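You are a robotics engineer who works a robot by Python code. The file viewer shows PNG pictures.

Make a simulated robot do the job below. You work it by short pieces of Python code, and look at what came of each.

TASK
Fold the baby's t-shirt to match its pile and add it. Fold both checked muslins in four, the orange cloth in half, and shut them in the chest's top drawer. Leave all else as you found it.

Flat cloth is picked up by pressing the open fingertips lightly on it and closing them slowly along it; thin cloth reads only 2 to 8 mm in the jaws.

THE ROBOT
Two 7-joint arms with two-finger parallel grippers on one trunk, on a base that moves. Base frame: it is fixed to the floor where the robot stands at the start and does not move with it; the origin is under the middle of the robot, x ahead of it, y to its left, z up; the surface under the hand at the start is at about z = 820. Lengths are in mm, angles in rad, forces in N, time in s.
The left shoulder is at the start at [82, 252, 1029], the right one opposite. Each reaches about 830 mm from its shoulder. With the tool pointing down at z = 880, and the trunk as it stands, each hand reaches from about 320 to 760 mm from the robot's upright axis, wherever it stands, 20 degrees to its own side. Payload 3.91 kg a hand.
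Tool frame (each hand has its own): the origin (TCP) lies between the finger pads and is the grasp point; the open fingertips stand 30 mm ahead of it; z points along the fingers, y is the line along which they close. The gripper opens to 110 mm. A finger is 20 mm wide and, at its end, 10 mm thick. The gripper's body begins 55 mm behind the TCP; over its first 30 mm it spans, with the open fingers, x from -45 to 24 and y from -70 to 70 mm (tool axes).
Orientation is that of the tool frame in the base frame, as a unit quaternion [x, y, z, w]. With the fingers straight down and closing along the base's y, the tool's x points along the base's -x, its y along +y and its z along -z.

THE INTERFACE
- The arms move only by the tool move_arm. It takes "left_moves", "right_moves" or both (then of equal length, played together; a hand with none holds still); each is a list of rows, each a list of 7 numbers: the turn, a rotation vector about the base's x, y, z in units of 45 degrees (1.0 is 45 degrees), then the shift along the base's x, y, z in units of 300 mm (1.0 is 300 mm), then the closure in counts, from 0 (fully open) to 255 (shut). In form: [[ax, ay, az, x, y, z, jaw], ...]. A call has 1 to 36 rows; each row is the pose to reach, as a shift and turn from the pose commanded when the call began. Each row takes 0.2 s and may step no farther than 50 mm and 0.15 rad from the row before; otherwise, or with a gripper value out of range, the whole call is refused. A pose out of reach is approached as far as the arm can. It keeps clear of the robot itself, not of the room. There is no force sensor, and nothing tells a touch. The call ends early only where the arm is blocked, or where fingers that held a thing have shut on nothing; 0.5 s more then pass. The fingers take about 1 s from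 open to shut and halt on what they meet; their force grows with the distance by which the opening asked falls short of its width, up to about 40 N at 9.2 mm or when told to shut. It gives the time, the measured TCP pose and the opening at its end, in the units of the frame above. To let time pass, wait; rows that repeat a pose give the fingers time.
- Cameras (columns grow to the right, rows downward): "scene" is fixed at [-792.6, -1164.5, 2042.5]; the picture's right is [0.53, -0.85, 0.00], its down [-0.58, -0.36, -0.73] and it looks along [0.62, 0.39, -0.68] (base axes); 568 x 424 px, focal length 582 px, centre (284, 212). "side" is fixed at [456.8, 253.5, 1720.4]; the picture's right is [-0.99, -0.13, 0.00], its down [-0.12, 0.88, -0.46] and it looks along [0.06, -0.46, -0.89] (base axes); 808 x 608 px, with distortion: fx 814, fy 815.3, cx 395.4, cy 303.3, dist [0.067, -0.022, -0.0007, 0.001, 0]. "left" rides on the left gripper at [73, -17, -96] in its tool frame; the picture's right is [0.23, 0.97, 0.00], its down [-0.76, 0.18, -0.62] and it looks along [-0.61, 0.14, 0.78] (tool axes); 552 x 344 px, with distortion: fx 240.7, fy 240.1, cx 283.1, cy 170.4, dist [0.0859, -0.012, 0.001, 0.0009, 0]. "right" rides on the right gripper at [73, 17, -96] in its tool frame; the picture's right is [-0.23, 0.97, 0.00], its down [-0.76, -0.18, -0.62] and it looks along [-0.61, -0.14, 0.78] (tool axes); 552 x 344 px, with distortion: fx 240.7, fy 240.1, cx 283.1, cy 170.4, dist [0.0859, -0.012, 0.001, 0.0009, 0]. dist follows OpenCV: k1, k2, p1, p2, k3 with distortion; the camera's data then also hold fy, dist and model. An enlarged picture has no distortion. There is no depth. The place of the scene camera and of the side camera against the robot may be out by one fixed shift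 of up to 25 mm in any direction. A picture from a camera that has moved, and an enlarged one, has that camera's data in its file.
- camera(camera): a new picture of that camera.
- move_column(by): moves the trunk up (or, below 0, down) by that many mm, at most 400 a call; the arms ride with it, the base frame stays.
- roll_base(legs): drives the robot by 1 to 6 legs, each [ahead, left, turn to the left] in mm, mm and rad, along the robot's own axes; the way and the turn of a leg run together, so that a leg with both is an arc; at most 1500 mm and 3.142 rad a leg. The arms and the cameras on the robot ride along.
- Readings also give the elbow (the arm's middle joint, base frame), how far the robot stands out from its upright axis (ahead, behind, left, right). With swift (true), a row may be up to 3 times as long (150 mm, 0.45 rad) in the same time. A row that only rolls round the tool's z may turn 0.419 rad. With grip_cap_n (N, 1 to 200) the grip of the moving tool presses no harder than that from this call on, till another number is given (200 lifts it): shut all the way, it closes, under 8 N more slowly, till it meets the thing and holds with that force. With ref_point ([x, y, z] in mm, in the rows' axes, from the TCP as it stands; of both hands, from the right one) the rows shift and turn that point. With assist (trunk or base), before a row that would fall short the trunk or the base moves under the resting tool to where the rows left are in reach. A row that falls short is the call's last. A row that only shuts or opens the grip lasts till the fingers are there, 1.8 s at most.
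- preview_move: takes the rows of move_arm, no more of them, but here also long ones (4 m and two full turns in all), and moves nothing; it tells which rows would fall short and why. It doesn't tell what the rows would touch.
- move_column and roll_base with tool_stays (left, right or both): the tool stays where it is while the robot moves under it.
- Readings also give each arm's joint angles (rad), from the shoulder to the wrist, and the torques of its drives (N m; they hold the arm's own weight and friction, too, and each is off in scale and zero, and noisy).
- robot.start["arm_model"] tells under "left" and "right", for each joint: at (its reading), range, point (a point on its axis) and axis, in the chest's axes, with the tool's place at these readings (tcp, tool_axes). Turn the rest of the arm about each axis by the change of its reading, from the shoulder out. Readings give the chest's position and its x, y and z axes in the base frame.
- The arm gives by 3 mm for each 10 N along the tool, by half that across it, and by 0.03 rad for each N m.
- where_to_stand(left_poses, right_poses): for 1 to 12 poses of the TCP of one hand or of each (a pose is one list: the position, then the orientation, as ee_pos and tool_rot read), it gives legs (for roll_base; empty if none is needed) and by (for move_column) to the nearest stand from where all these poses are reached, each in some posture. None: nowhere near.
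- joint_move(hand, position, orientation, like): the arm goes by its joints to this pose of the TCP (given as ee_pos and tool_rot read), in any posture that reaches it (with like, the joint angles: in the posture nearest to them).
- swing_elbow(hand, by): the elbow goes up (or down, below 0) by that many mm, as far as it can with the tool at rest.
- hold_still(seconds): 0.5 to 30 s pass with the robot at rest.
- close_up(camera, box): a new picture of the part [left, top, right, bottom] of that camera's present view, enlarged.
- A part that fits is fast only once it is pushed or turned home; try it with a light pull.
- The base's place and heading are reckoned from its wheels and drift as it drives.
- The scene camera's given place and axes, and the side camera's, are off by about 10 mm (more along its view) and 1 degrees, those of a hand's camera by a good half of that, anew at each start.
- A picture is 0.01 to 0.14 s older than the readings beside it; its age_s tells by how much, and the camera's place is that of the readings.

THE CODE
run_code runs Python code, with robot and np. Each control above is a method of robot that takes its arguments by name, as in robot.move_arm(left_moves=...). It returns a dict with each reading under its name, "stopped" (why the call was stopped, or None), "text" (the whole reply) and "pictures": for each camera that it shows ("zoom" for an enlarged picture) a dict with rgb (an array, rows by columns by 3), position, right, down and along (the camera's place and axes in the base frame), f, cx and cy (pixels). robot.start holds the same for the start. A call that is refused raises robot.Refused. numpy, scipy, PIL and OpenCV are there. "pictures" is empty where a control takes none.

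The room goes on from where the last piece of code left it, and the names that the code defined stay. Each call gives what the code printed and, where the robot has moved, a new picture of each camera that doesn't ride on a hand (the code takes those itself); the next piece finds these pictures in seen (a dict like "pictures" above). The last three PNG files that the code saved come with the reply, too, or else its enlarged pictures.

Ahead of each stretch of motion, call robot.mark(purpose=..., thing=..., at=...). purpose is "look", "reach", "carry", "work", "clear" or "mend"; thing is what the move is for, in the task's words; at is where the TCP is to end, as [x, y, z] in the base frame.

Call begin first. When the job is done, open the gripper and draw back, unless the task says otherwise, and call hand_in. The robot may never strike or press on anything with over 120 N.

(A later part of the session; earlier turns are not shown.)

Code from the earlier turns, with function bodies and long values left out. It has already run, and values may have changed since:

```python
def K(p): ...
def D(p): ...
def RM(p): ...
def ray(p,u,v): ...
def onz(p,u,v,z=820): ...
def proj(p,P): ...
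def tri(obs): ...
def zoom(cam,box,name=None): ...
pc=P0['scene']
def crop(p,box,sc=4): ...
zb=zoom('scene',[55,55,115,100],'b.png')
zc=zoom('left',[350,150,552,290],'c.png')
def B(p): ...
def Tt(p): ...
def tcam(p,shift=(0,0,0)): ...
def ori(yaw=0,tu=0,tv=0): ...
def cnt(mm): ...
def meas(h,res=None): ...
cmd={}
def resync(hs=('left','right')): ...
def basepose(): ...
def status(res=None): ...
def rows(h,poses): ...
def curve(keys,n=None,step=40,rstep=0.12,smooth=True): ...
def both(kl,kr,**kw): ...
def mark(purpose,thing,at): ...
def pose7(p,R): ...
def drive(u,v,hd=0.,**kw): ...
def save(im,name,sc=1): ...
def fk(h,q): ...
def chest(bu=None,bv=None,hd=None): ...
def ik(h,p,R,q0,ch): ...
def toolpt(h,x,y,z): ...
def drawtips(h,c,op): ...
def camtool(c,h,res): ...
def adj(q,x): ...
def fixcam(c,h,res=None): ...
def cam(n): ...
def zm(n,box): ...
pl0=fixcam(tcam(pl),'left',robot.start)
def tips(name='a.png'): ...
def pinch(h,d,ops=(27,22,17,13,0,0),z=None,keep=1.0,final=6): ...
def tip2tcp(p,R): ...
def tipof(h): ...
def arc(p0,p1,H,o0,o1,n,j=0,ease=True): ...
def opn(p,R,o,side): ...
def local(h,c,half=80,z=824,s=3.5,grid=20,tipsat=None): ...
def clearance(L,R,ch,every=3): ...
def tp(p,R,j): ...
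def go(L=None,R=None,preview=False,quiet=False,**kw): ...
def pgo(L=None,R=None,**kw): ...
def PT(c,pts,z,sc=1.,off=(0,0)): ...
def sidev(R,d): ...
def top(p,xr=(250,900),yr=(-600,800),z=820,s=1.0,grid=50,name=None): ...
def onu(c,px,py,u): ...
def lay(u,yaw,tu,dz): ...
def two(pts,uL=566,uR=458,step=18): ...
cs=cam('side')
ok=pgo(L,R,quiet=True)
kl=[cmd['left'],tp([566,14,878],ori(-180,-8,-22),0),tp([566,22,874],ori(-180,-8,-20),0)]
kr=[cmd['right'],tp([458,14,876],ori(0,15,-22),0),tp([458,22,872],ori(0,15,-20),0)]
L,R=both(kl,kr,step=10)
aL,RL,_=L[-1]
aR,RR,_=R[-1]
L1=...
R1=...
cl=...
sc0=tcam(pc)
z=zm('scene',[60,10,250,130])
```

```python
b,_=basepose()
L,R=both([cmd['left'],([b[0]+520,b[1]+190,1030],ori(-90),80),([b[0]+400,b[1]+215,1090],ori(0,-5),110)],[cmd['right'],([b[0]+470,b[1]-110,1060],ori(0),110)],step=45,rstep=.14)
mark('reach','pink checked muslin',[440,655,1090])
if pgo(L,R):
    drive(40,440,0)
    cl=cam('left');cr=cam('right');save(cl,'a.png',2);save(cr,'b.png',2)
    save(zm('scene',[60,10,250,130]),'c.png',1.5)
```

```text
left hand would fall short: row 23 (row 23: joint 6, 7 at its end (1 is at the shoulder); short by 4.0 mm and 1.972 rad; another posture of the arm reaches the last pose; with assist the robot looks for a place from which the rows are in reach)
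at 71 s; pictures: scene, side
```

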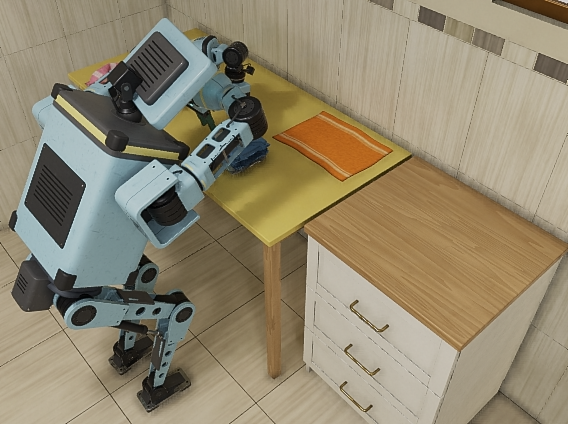

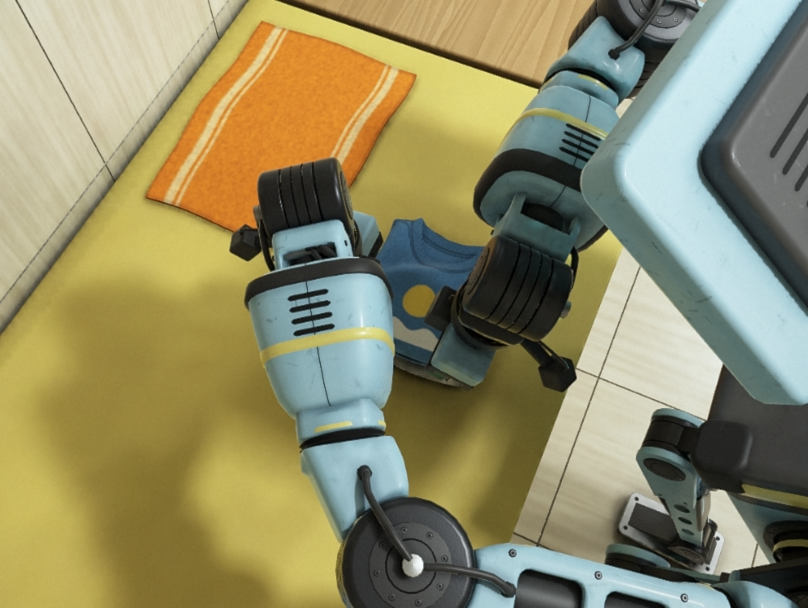

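```python
def rows(h,poses):
    p0,Rr,_=cmd[h]; out=[]; prev=np.zeros(3)
    for p,R,j in poses:
        w=(R*Rr.inv()).as_rotvec(); n=np.linalg.norm(w)
        if n>1:
            w2=w*(1-2*np.pi/n)
            if np.linalg.norm(w2-prev)<np.linalg.norm(w-prev): w=w2
        prev=w
        rv=B(w)/(np.pi/4); d=B(np.array(p,float)-p0)/300
        out.append([*map(float,rv),*map(float,d),cnt(j)])
    return out
L,R=both([cmd['left'],([b[0]+520,b[1]+190,1030],ori(-100),80),([b[0]+410,b[1]+215,1080],ori(-15,0),110)],[cmd['right'],([b[0]+470,b[1]-130,1050],ori(0),110)],step=45,rstep=.14)
mark('reach','pink checked muslin',[450,655,1080])
if pgo(L,R):
    drive(40,440,0)
    cl=cam('left');cr=cam('right');save(cl,'a.png',2);save(cr,'b.png',2)
    save(zm('scene',[60,10,250,130]),'c.png',1.5)
```

```text
every row is in reach
left pos [ 410.3  167.9 1079.8] err [-0.1 -1.7 -0.2] rerr 0.005 z [ 0. -0. -1.] x [-0.97  0.26 -0.  ] open 110.0 q [ 2.83  0.82 -1.61  1.96  2.16 -1.8   0.93] elb [ 278.  433. 1183.]
right pos [ 469.9 -178.4 1050.6] err [-0.6 -3.   0.6] rerr 0.006 z [-0.    0.01 -1.  ] x [-1.  0.  0.] open 109.5 q [ 2.56  0.57 -1.44  1.75 -1.17  1.83 -1.89] elb [ 352. -449. 1148.]
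t 75.8 base [  0. -45.] -0.002 chest z 1042.1 stopped None
left pos [ 446.3  654.8 1079.7] err [0. 0. 0.] rerr 0.000 z [ 0. -0. -1.] x [-0.97  0.26 -0.  ] open 110.0 q [ 2.83  0.82 -1.61  1.96  2.16 -1.8   0.93] elb [ 313.  920. 1183.]
right pos [ 507.3  309.3 1050.4] err [0. 0. 0.] rerr 0.000 z [-0.    0.01 -1.  ] x [-1. -0.  0.] open 109.5 q [ 2.56  0.57 -1.44  1.75 -1.17  1.83 -1.89] elb [ 391.   38. 1148.]
t 80.8 base [ 36. 443.] 0.003 chest z 1042.1 stopped None
at 81 s; pictures: scene, side, a.png, b.png, c.png
```

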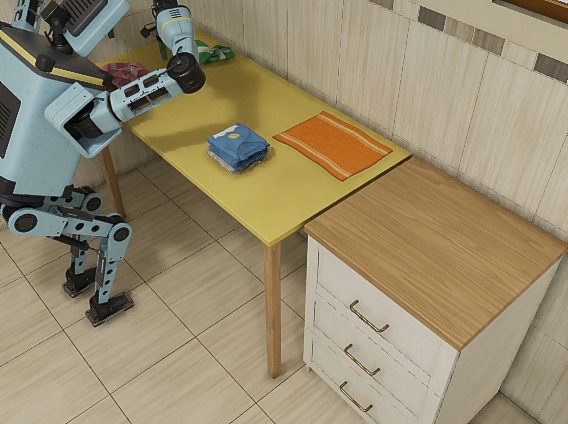

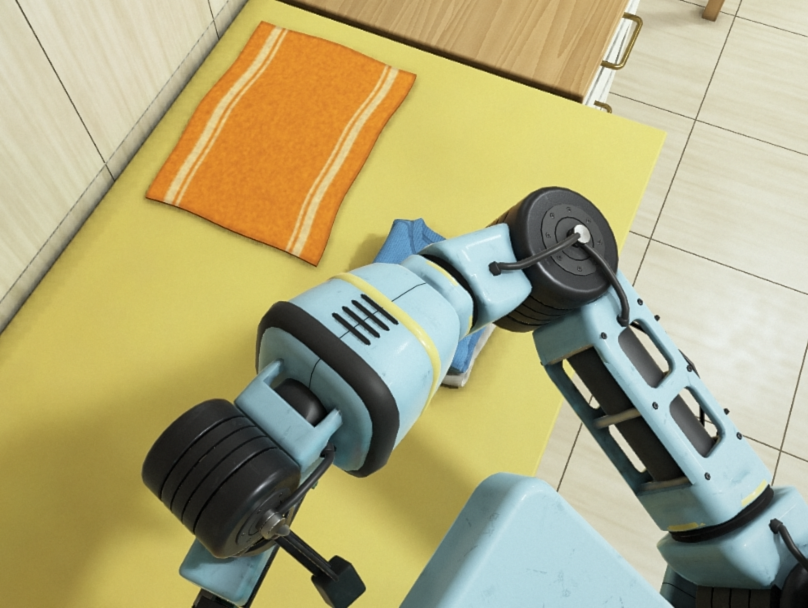

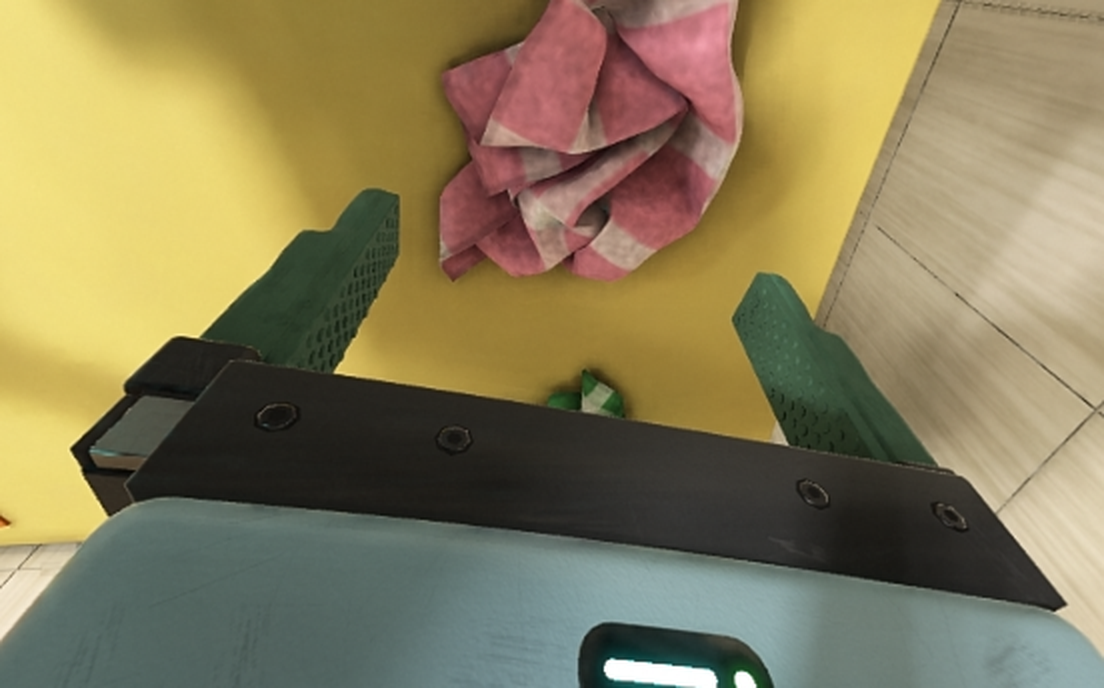

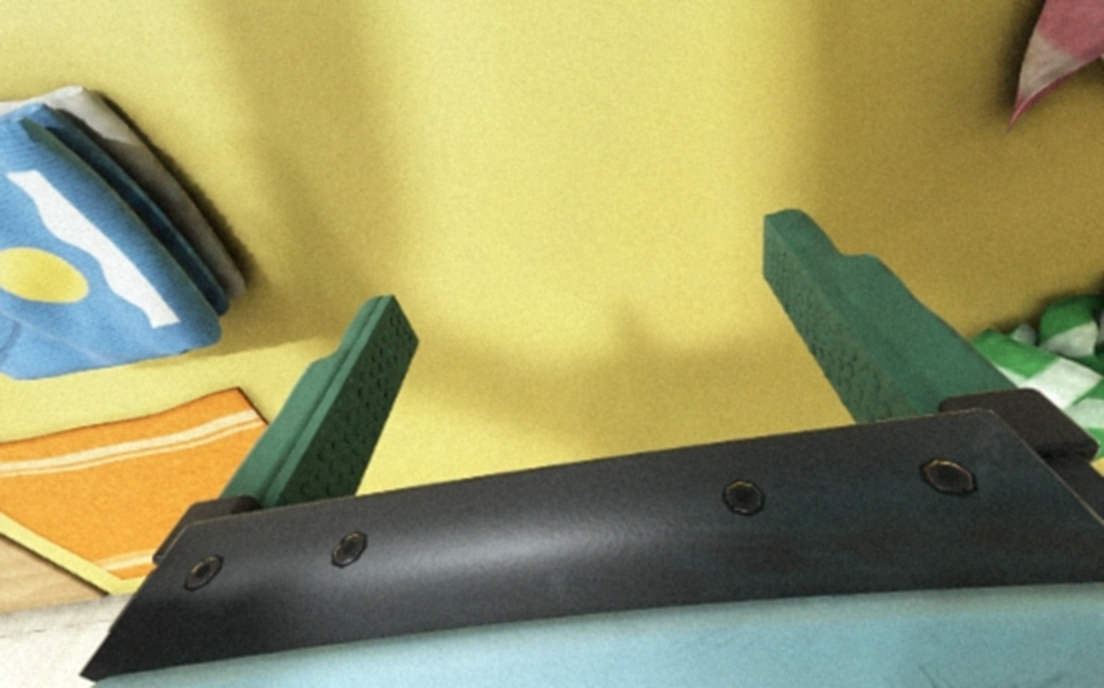

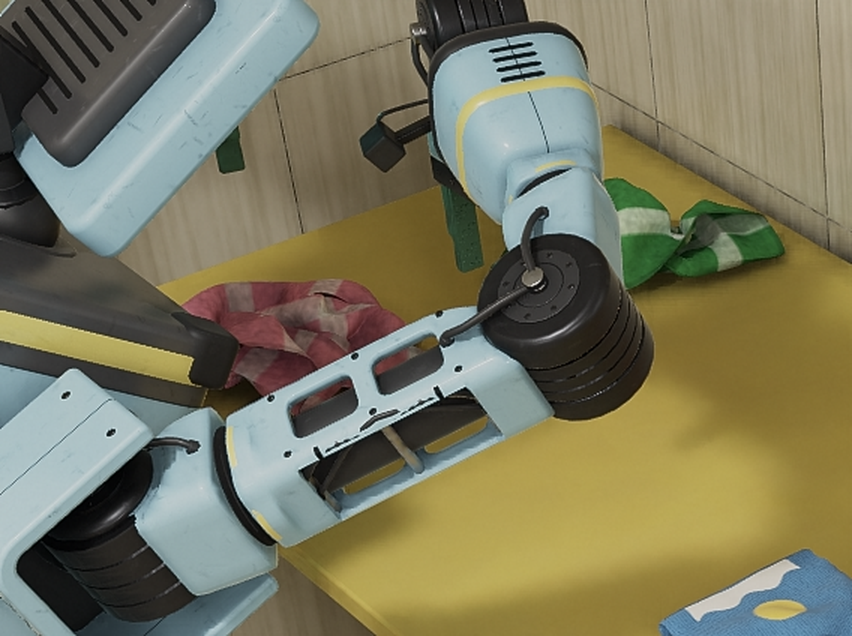

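```python
z=zm('left',[200,0,400,160]); save(z,'a.png',2.2)
top(z,xr=(360,640),yr=(520,820),z=835,s=3,grid=50,name='b.png')
zr=zm('right',[460,0,552,80]); save(zr,'c.png',1.5)
print(tri([(cl,450/2,280/2),(cr,1008/2,130/2)]))
```

```text
(array([576.42726214, 552.36153377, 840.65777646]), [1.601076432884698, 1.6010764328846296])
at 81 s; pictures: a.png, b.png, c.png
```

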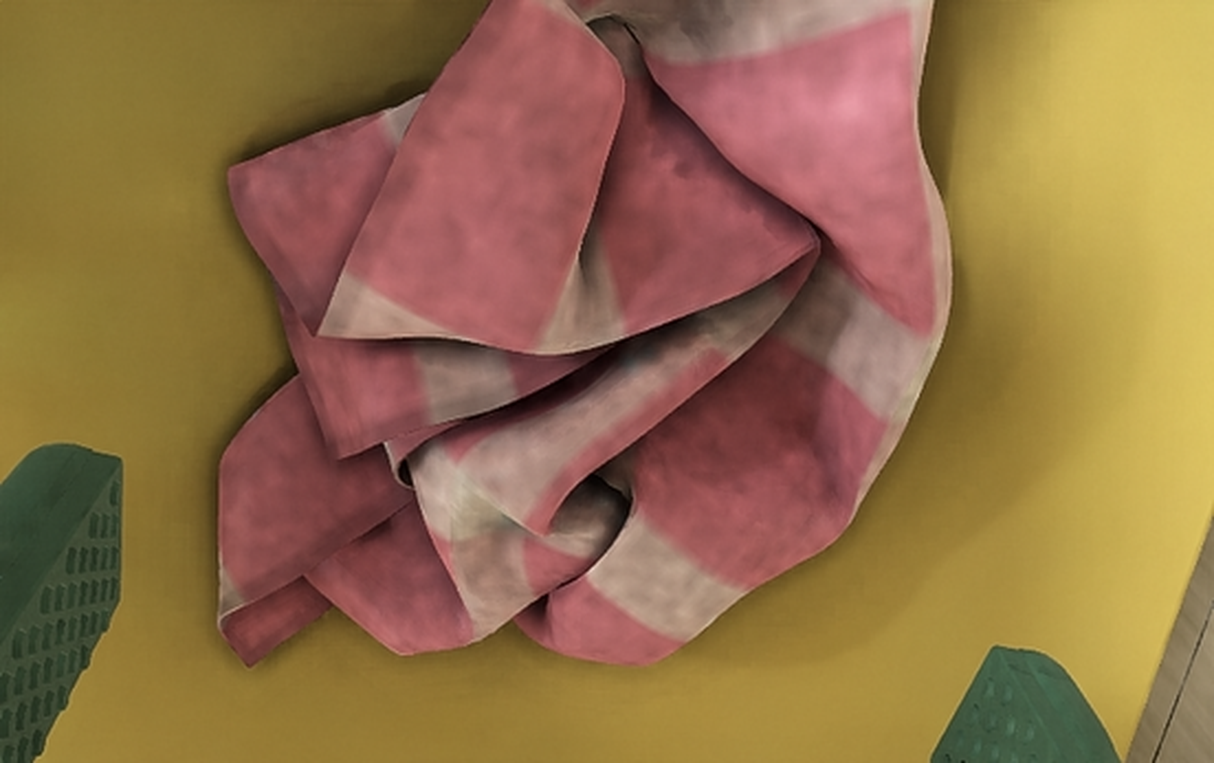

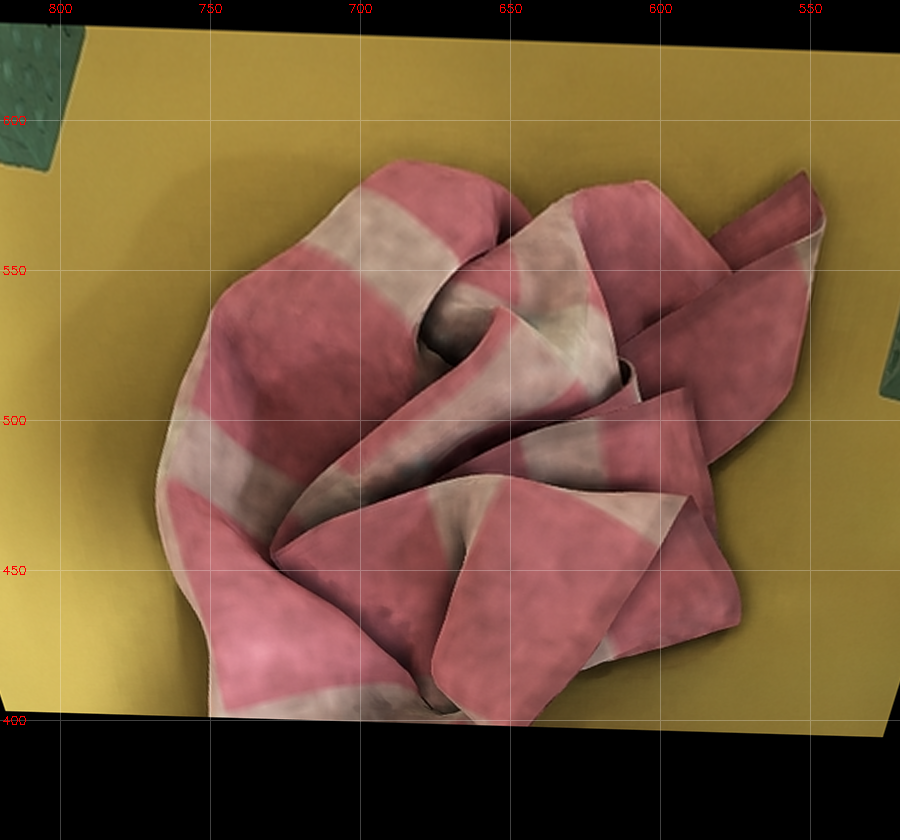

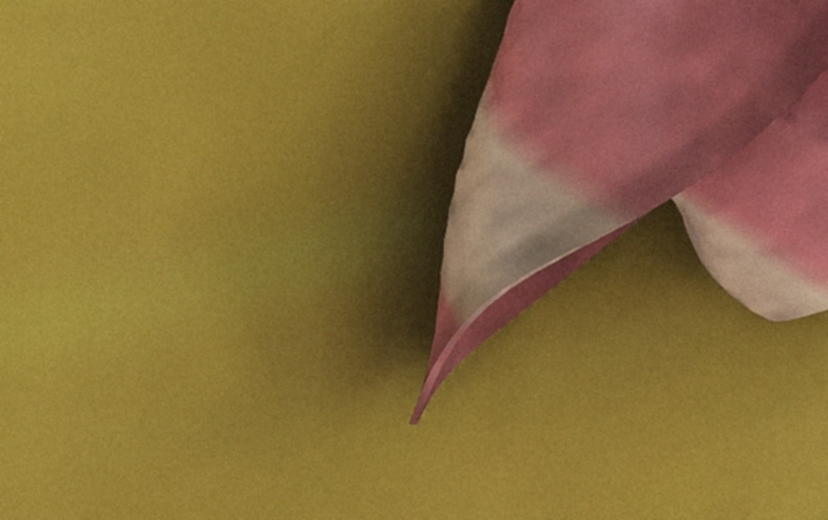

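```python
zbt=tcam(zb); zct=fixcam(tcam(zc),'left',robot.start)
print(onz(zbt,281,267,823).round(),onz(zbt,318,295,823).round(),onz(zct,476,93,823).round(),onz(zct,505,112,823).round())
save(np.concatenate([top(zbt,xr=(300,500),yr=(640,840),z=823,s=3),top(zct,xr=(300,500),yr=(640,840),z=823,s=3)],1),'a.png')
save(zct,'b.png',2)
```

```text
[336. 718. 823.] [336. 688. 823.] [348. 719. 823.] [348. 751. 823.]
at 81 s; pictures: a.png, b.png
```

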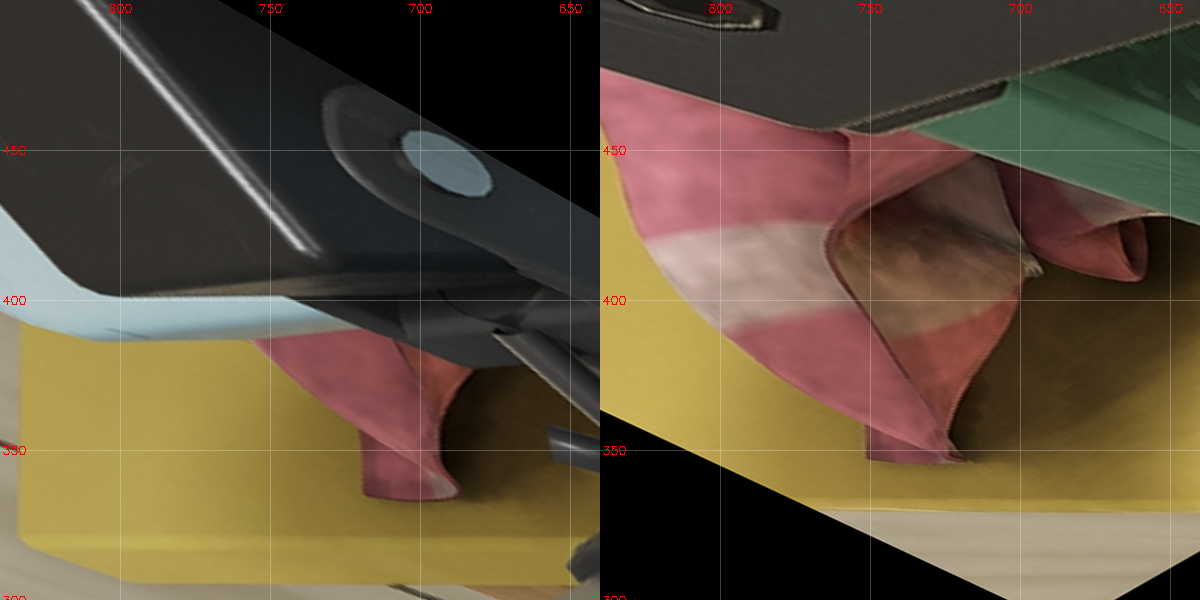

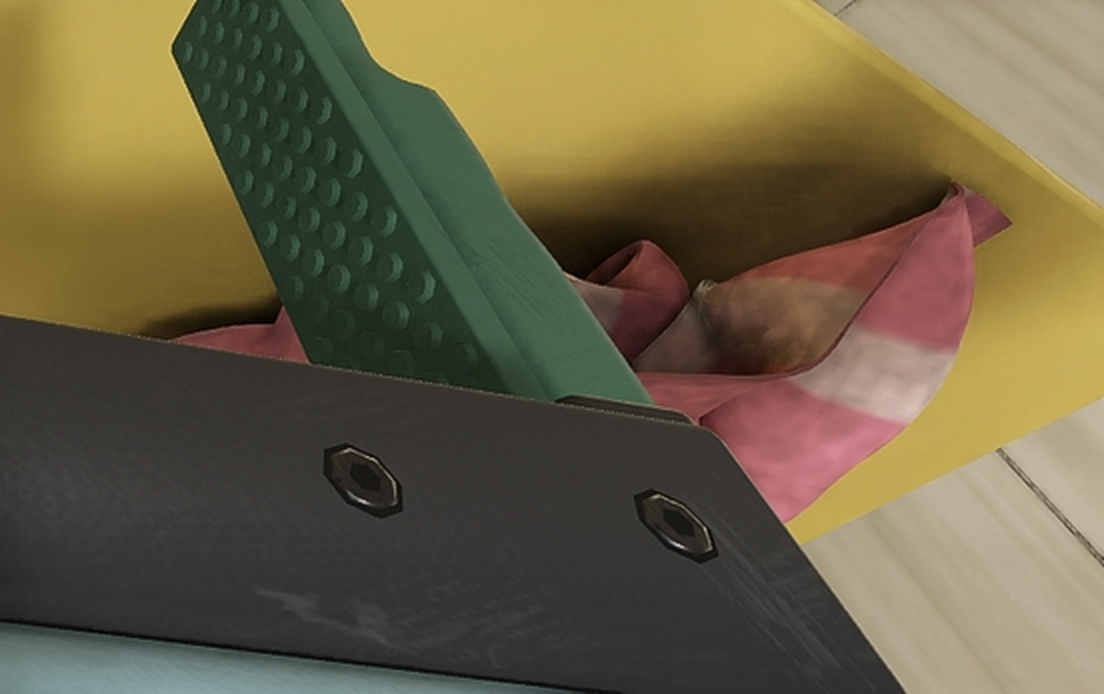

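```python
L,R=both([cmd['left'],([385,725,990],ori(0,0),70),([365,738,925],ori(5,0),56)],[cmd['right'],([555,520,985],ori(-25),60),([563,556,925],ori(-30),46)],step=40)
mark('reach','pink checked muslin',[360,738,852])
if pgo(L,R):
    cl=cam('left');cr=cam('right');save(np.concatenate([cl['rgb'],cr['rgb']],1),'b.png',1.4)
    a=zm('left',[170,0,400,200]);b=zm('right',[170,0,400,200])
    save(np.concatenate([local('left',a,z=826),local('right',b,z=832)],1),'a.png')
```

```text
every row is in reach
left pos [364.7 737.3 925.1] err [-0.3 -0.7  0.1] rerr 0.006 z [ 0.  0. -1.] x [-1.   -0.09 -0.  ] open 56.0 q [ 2.59  1.3  -1.68  2.49  1.88 -1.67  1.27] elb [ 224. 1010. 1076.]
right pos [563.2 555.1 924.9] err [ 0.2 -0.9 -0.1] rerr 0.003 z [ 0. -0. -1.] x [-0.87  0.5  -0.  ] open 45.8 q [ 2.4  -0.16 -1.64  1.08 -1.32  1.58 -1.39] elb [ 434.  276. 1103.]
t 83.0 base [ 36. 443.] 0.003 chest z 1042.1 stopped None
at 83 s; pictures: scene, side, b.png, a.png
```

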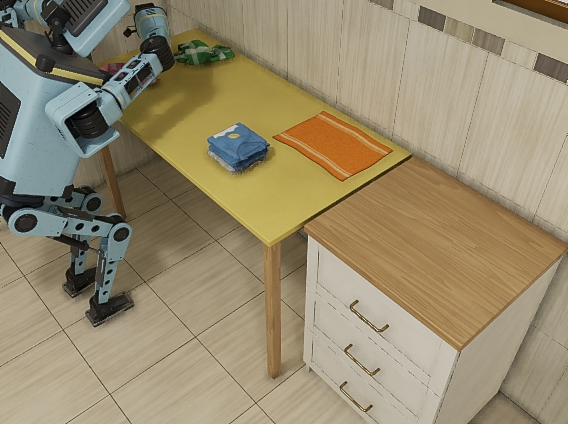

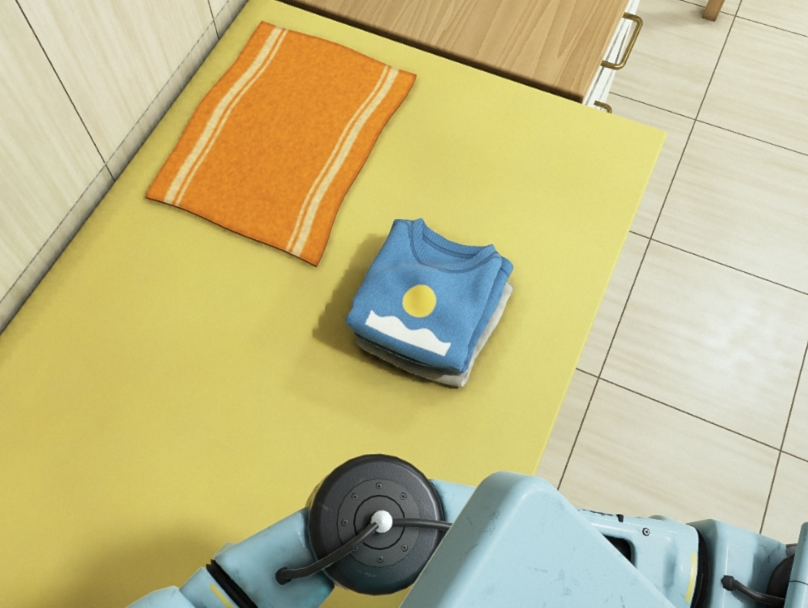

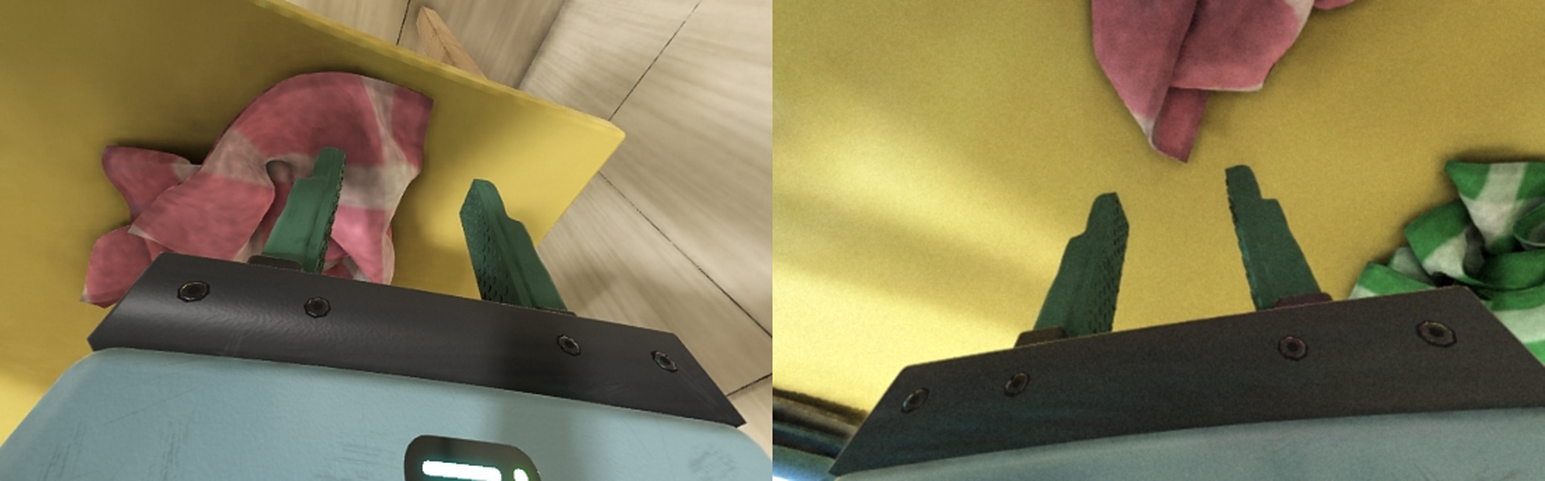

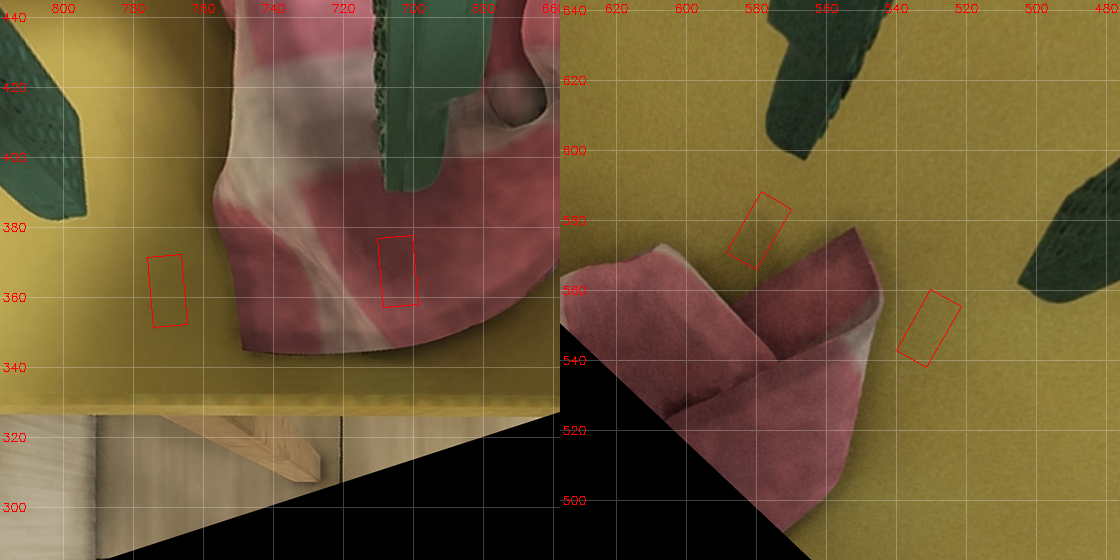

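```python
oL=ori(3,-7);oR=ori(-30)
L,R=both([cmd['left'],tp([359,738,850],oL,36),tp([358,738,833],oL,34)],[cmd['right'],tp([565,557,850],oR,42),tp([565,557,833],oR,40)],step=25)
L+=[tp([358,738,826],oL,34),tp([358,738,822],oL,34)];R+=[tp([565,557,825],oR,40),tp([565,557,820],oR,40)]
if pgo(L,R): tips('a.png')
```

```text
every row is in reach
left pos [361.3 737.9 853.8] err [-0.3 -0.1  2. ] rerr 0.005 z [-0.12  0.   -0.99] x [-0.99 -0.05  0.12] open 34.0 q [ 2.48  1.29 -1.85  2.46  1.74 -1.56  1.21] elb [ 234. 1007. 1058.]
right pos [564.8 556.8 850.8] err [-0.2 -0.2  0.8] rerr 0.003 z [ 0. -0. -1.] x [-0.87  0.5  -0.  ] open 39.8 q [ 2.29 -0.16 -1.71  1.1  -1.39  1.48 -1.37] elb [ 440.  275. 1063.]
t 84.4 base [ 36. 443.] 0.003 chest z 1040.0 stopped None
at 84 s; pictures: scene, side, a.png
```

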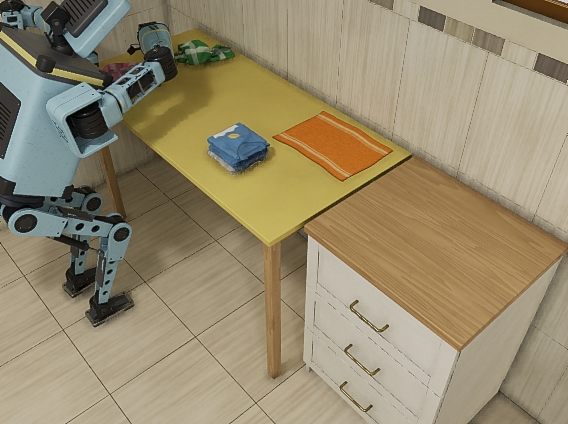

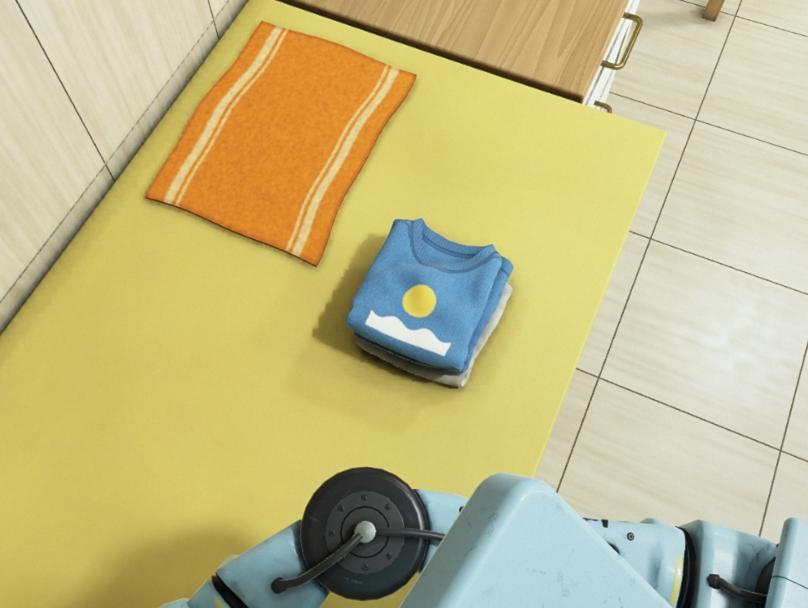

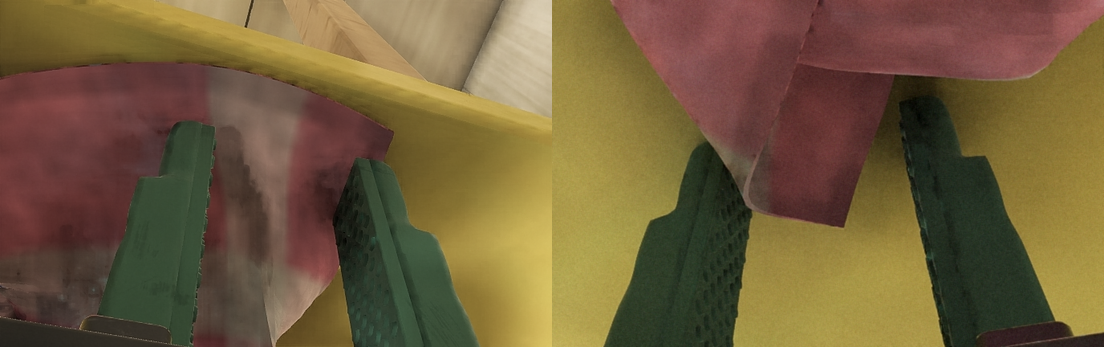

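```python
go(pinch('left',[0,1],ops=(28,22,16,0,0),keep=0),pinch('right',[0,1],ops=(32,24,16,0,0),keep=0))
tips('a.png')
kl=[cmd['left'],tp([385,730,900],ori(3,-3),0),tp([490,690,1030],ori(0,15),0),tp([620,610,1150],ori(0,40),0)]
kr=[cmd['right'],tp([570,545,900],ori(-30,3),0),tp([600,440,1030],ori(-20,20),0),tp([620,310,1150],ori(-10,40),0)]
L,R=both(kl,kr,step=35)
go(L,R,preview=True)
```

```text
left pos [361.5 737.  854.2] err [-0.1 -1.   2.4] rerr 0.006 z [-0.12  0.   -0.99] x [-0.99 -0.05  0.12] open 2.5 q [ 2.48  1.28 -1.85  2.47  1.74 -1.56  1.21] elb [ 235. 1007. 1058.]
right pos [564.9 556.6 850.8] err [-0.1 -0.4  0.8] rerr 0.006 z [ 0.    0.01 -1.  ] x [-0.87  0.5   0.  ] open 2.0 q [ 2.29 -0.16 -1.71  1.11 -1.39  1.48 -1.37] elb [ 440.  275. 1063.]
t 95.6 base [ 36. 443.] 0.003 chest z 1039.9 stopped None
every row is in reach
at 96 s; pictures: scene, side, a.png
```

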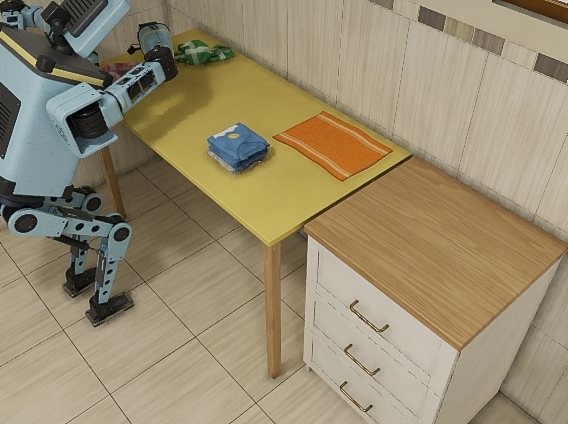

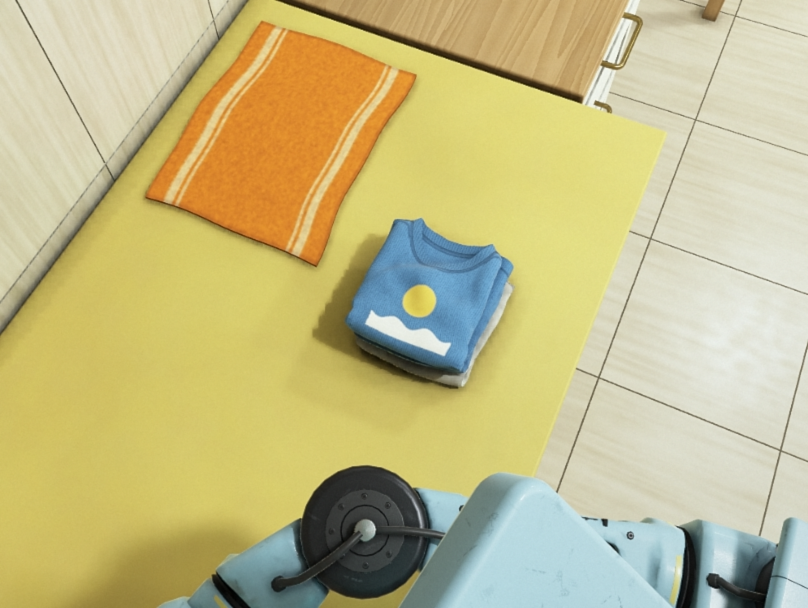

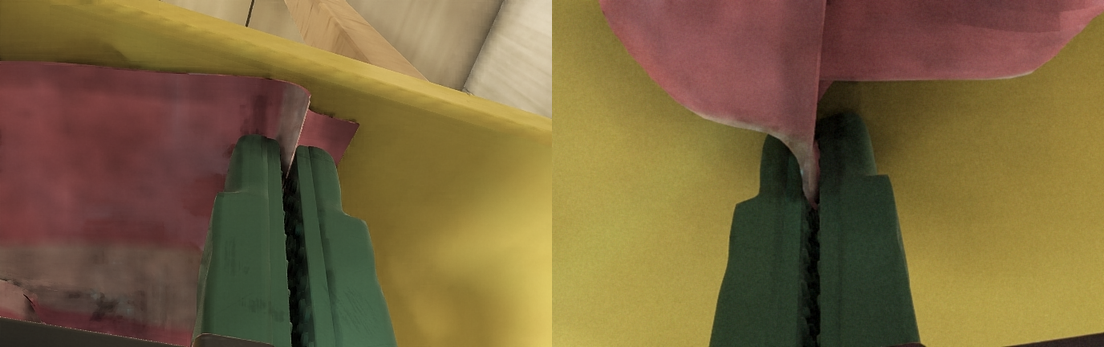

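```python
mark('work','pink checked muslin',R[-1][0])
go(L,R)
cl=cam('left');cr=cam('right');save(np.concatenate([cl['rgb'],cr['rgb']],1),'b.png',1.4)
save(zm('scene',[90,0,260,130]),'a.png',1.5)
```

```text
left pos [ 601.   609.7 1173.5] err [ 0.3 -0.3  0.5] rerr 0.003 z [ 0.64 -0.   -0.77] x [-0.77  0.   -0.64] open 2.5 q [ 2.74  0.62 -1.45  1.69  1.48 -1.64  1.06] elb [ 356.  864. 1193.]
right pos [ 601.3  309.2 1172.5] err [ 0.5 -0.8 -0.5] rerr 0.003 z [ 0.64 -0.   -0.77] x [-0.75  0.18 -0.63] open 2.0 q [ 2.73  0.54 -1.43  1.66 -1.68  1.66 -1.85] elb [ 371.   48. 1197.]
t 98.7 base [ 36. 443.] 0.003 chest z 1042.8 stopped None
at 100 s; pictures: scene, side, b.png, a.png
```

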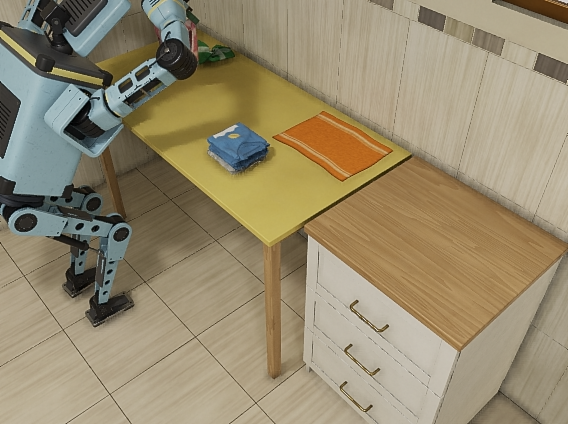

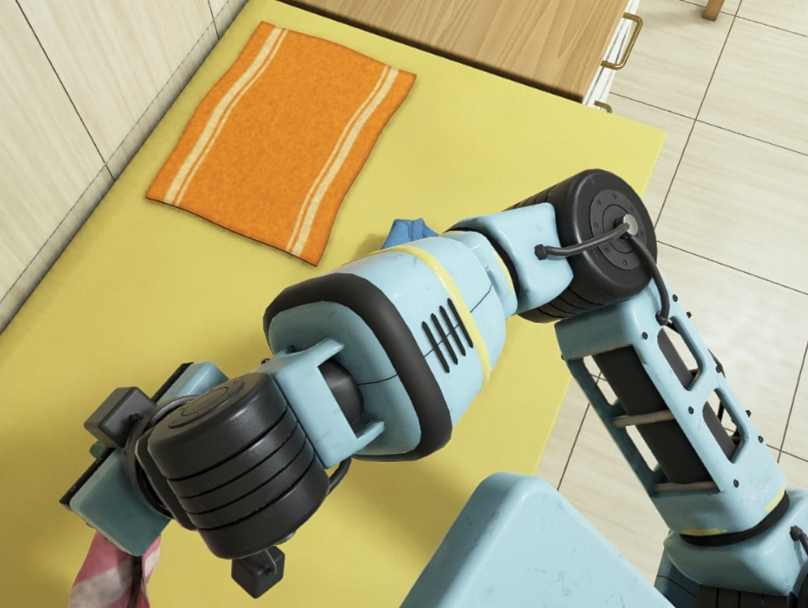

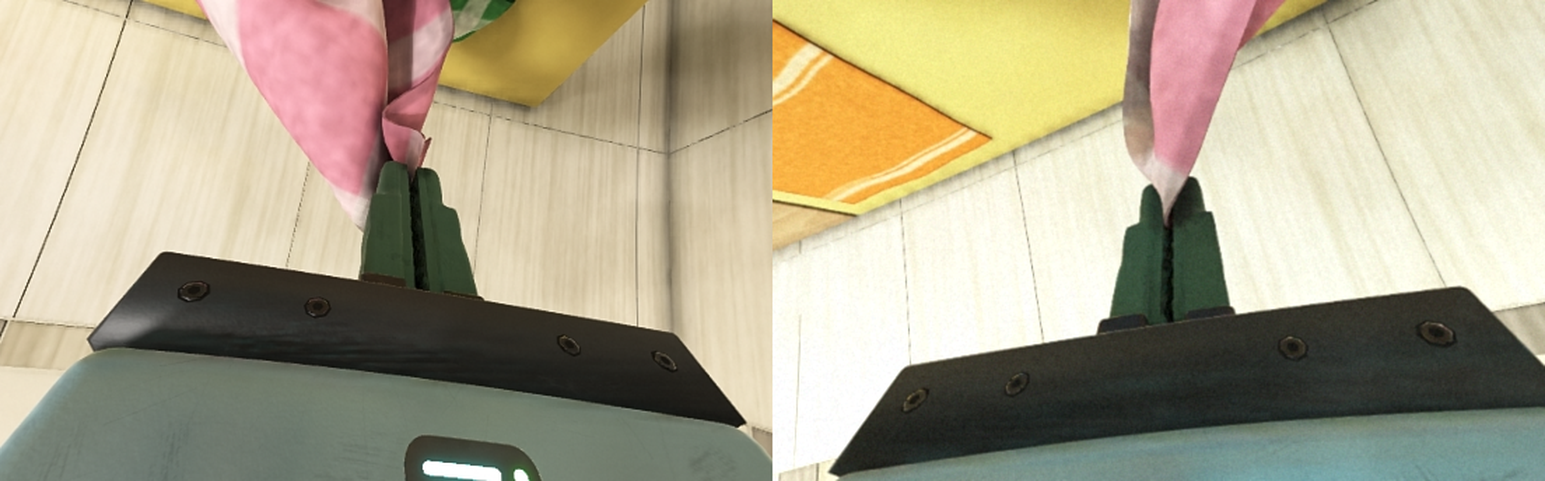

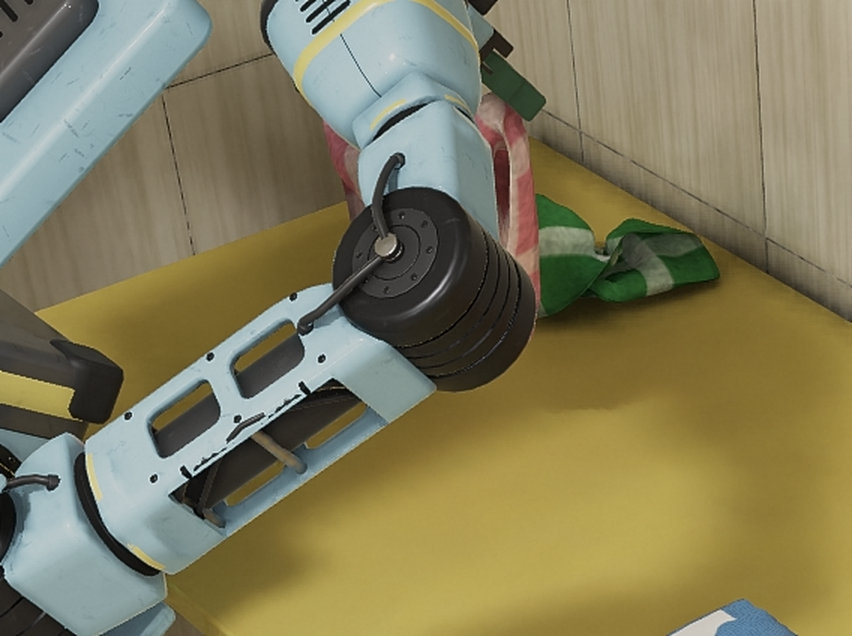

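```python
L,R=both([cmd['left'],tp([610,630,1170],ori(-80,32),0)],[cmd['right'],tp([610,280,1170],ori(45,32),0)],step=35,rstep=.14)
mark('work','pink checked muslin',[590,140,1195])
if pgo(L,R):
    drive(30,300,0)
    cl=cam('left');cr=cam('right');save(cl,'b.png',2);save(cr,'c.png',2)
    save(zm('scene',[110,0,300,150]),'a.png',1.5)
```

```text
every row is in reach
left pos [ 594.   629.3 1196. ] err [-0.1 -0.7  0.6] rerr 0.002 z [ 0.53 -0.   -0.85] x [-0.15  0.98 -0.09] open 2.5 q [ 2.78  0.6  -1.43  1.54  1.61 -1.75 -0.44] elb [ 353.  858. 1204.]
right pos [ 593.9  280.4 1195.2] err [-0.2  0.4 -0.2] rerr 0.004 z [ 0.53  0.   -0.85] x [-0.6  -0.7  -0.38] open 2.0 q [ 2.76  0.55 -1.4   1.53 -1.55  1.77 -2.93] elb [ 364.   44. 1204.]
t 102.7 base [ 36. 443.] 0.003 chest z 1042.3 stopped None
left pos [ 587.2  486.4 1195.4] err [0. 0. 0.] rerr 0.000 z [ 0.53 -0.01 -0.85] x [-0.14  0.99 -0.09] open 2.5 q [ 2.78  0.6  -1.42  1.54  1.61 -1.74 -0.45] elb [ 347.  716. 1203.]
right pos [ 586.5  137.2 1195.1] err [0. 0. 0.] rerr 0.000 z [ 0.53 -0.   -0.85] x [-0.6  -0.7  -0.38] open 2.0 q [ 2.76  0.55 -1.4   1.53 -1.55  1.77 -2.93] elb [ 356.  -97. 1203.]
t 105.4 base [ 29. 299.] -0.001 chest z 1042.3 stopped None
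at 107 s; pictures: scene, side, b.png, c.png, a.png
```

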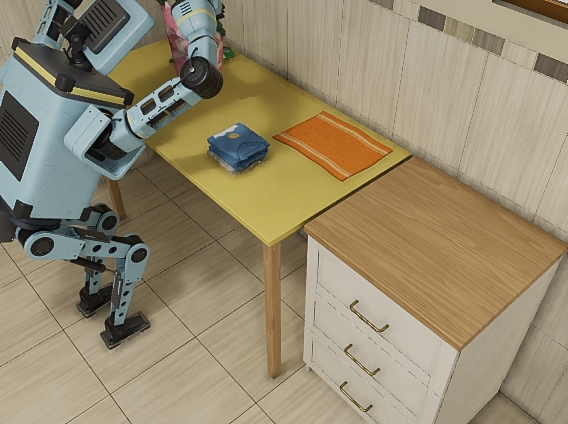

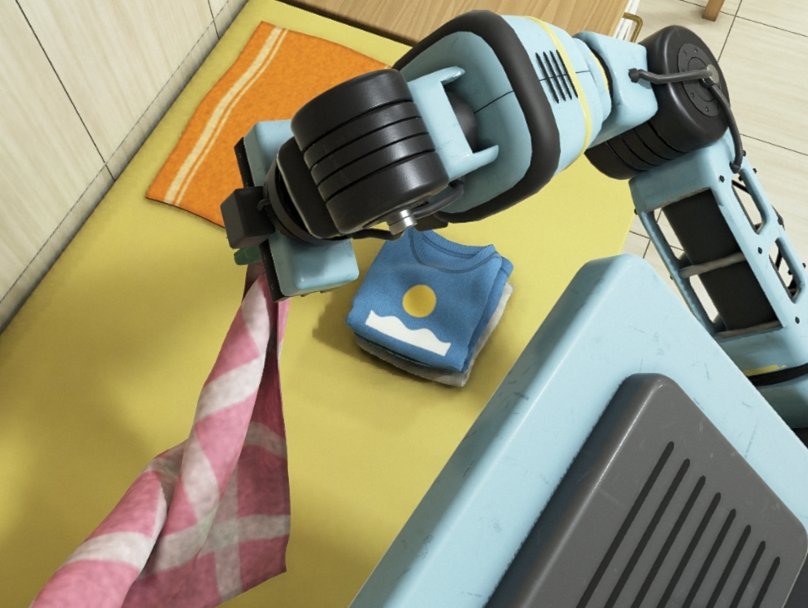

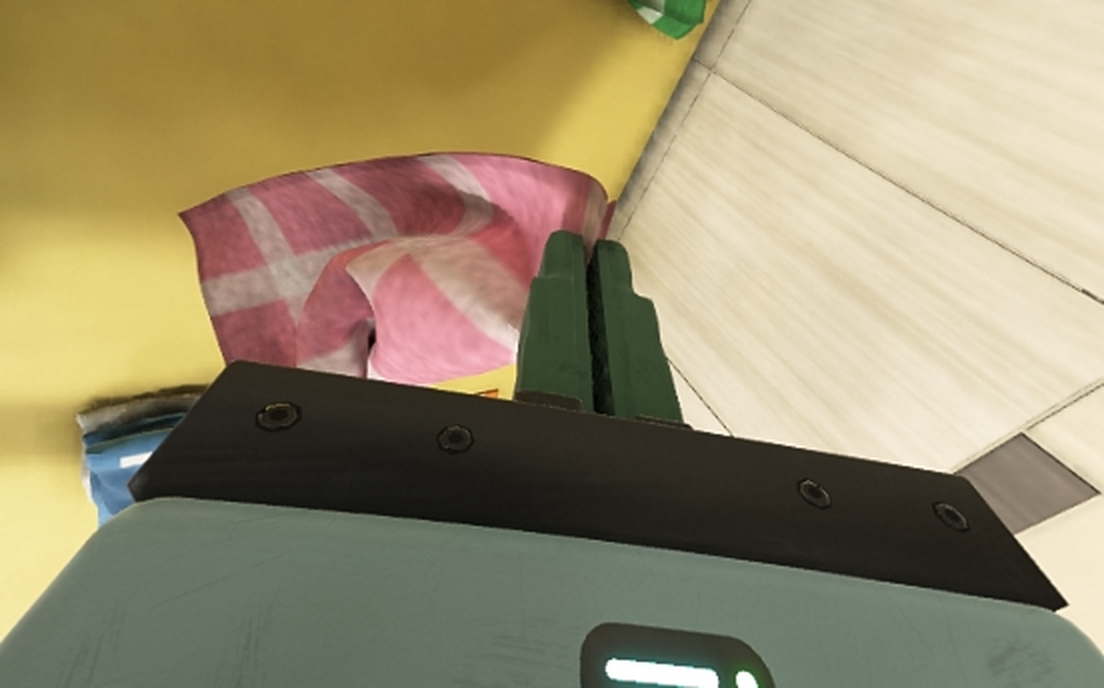

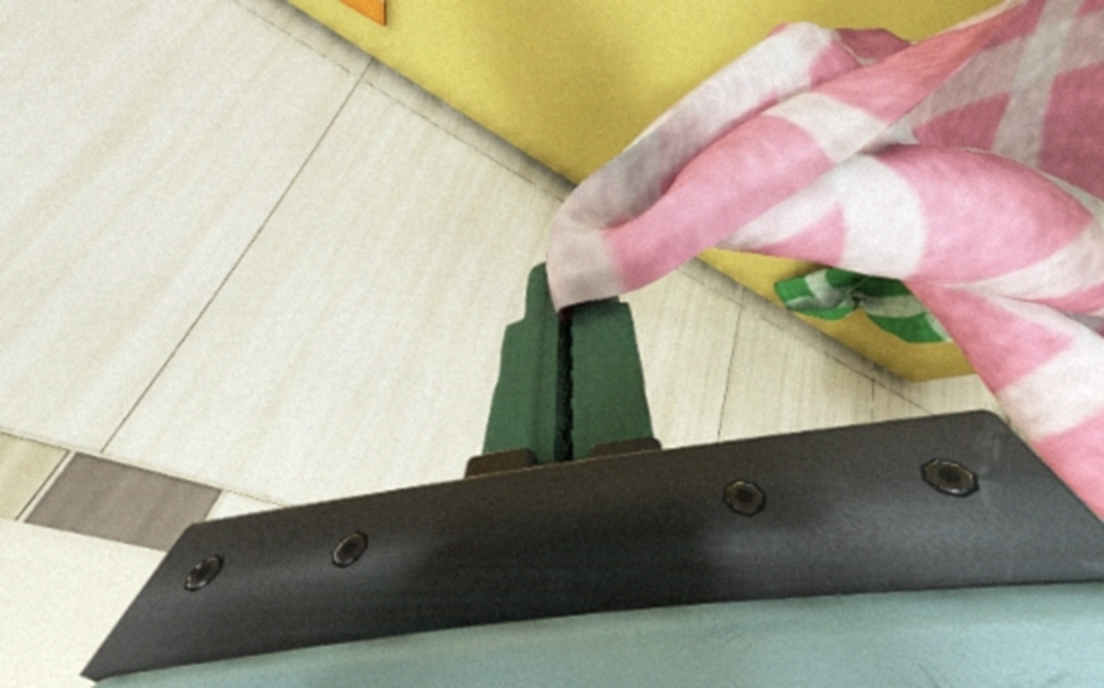

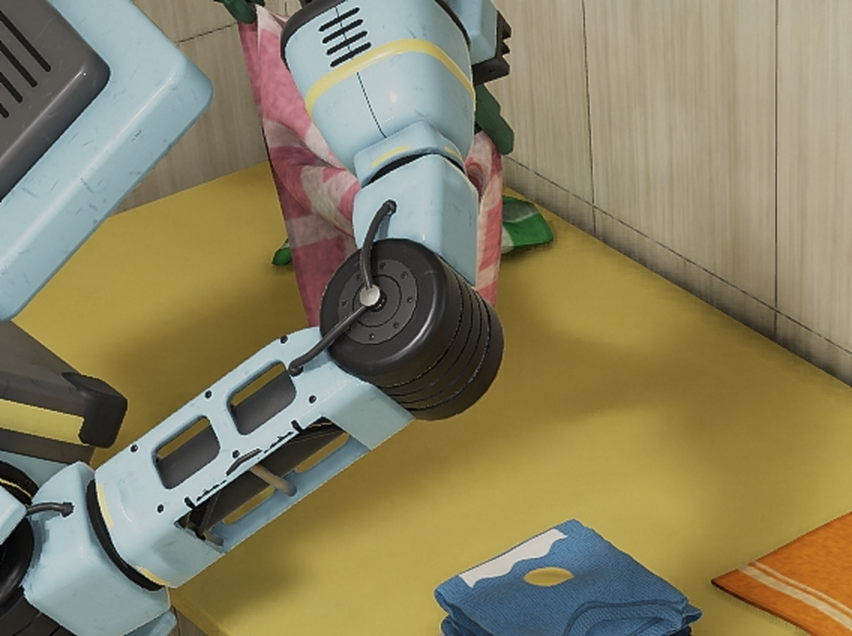

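```python
cs=cam('side')
E,e=tri([(cl,179/2,213/2),(cs,286,571)]); print(E,e,np.linalg.norm(E-tipof('right')),np.linalg.norm(E-tipof('left')),tipof('left'),tipof('right'))
save(zm('right',[330,0,552,150]),'a.png',2); save(zm('left',[70,60,320,210]),'b.png',2); save(zm('side',[0,330,370,608]),'c.png')
```

```text
[519.67504666 317.45257354 892.59634716] [2.8152371605781323, 2.815237160577941] 340.7981416037802 335.24196771233636 [ 603.10560769  486.21941809 1169.98465005] [ 602.47845478  137.15782457 1169.68978342]
at 107 s; pictures: a.png, b.png, c.png
```

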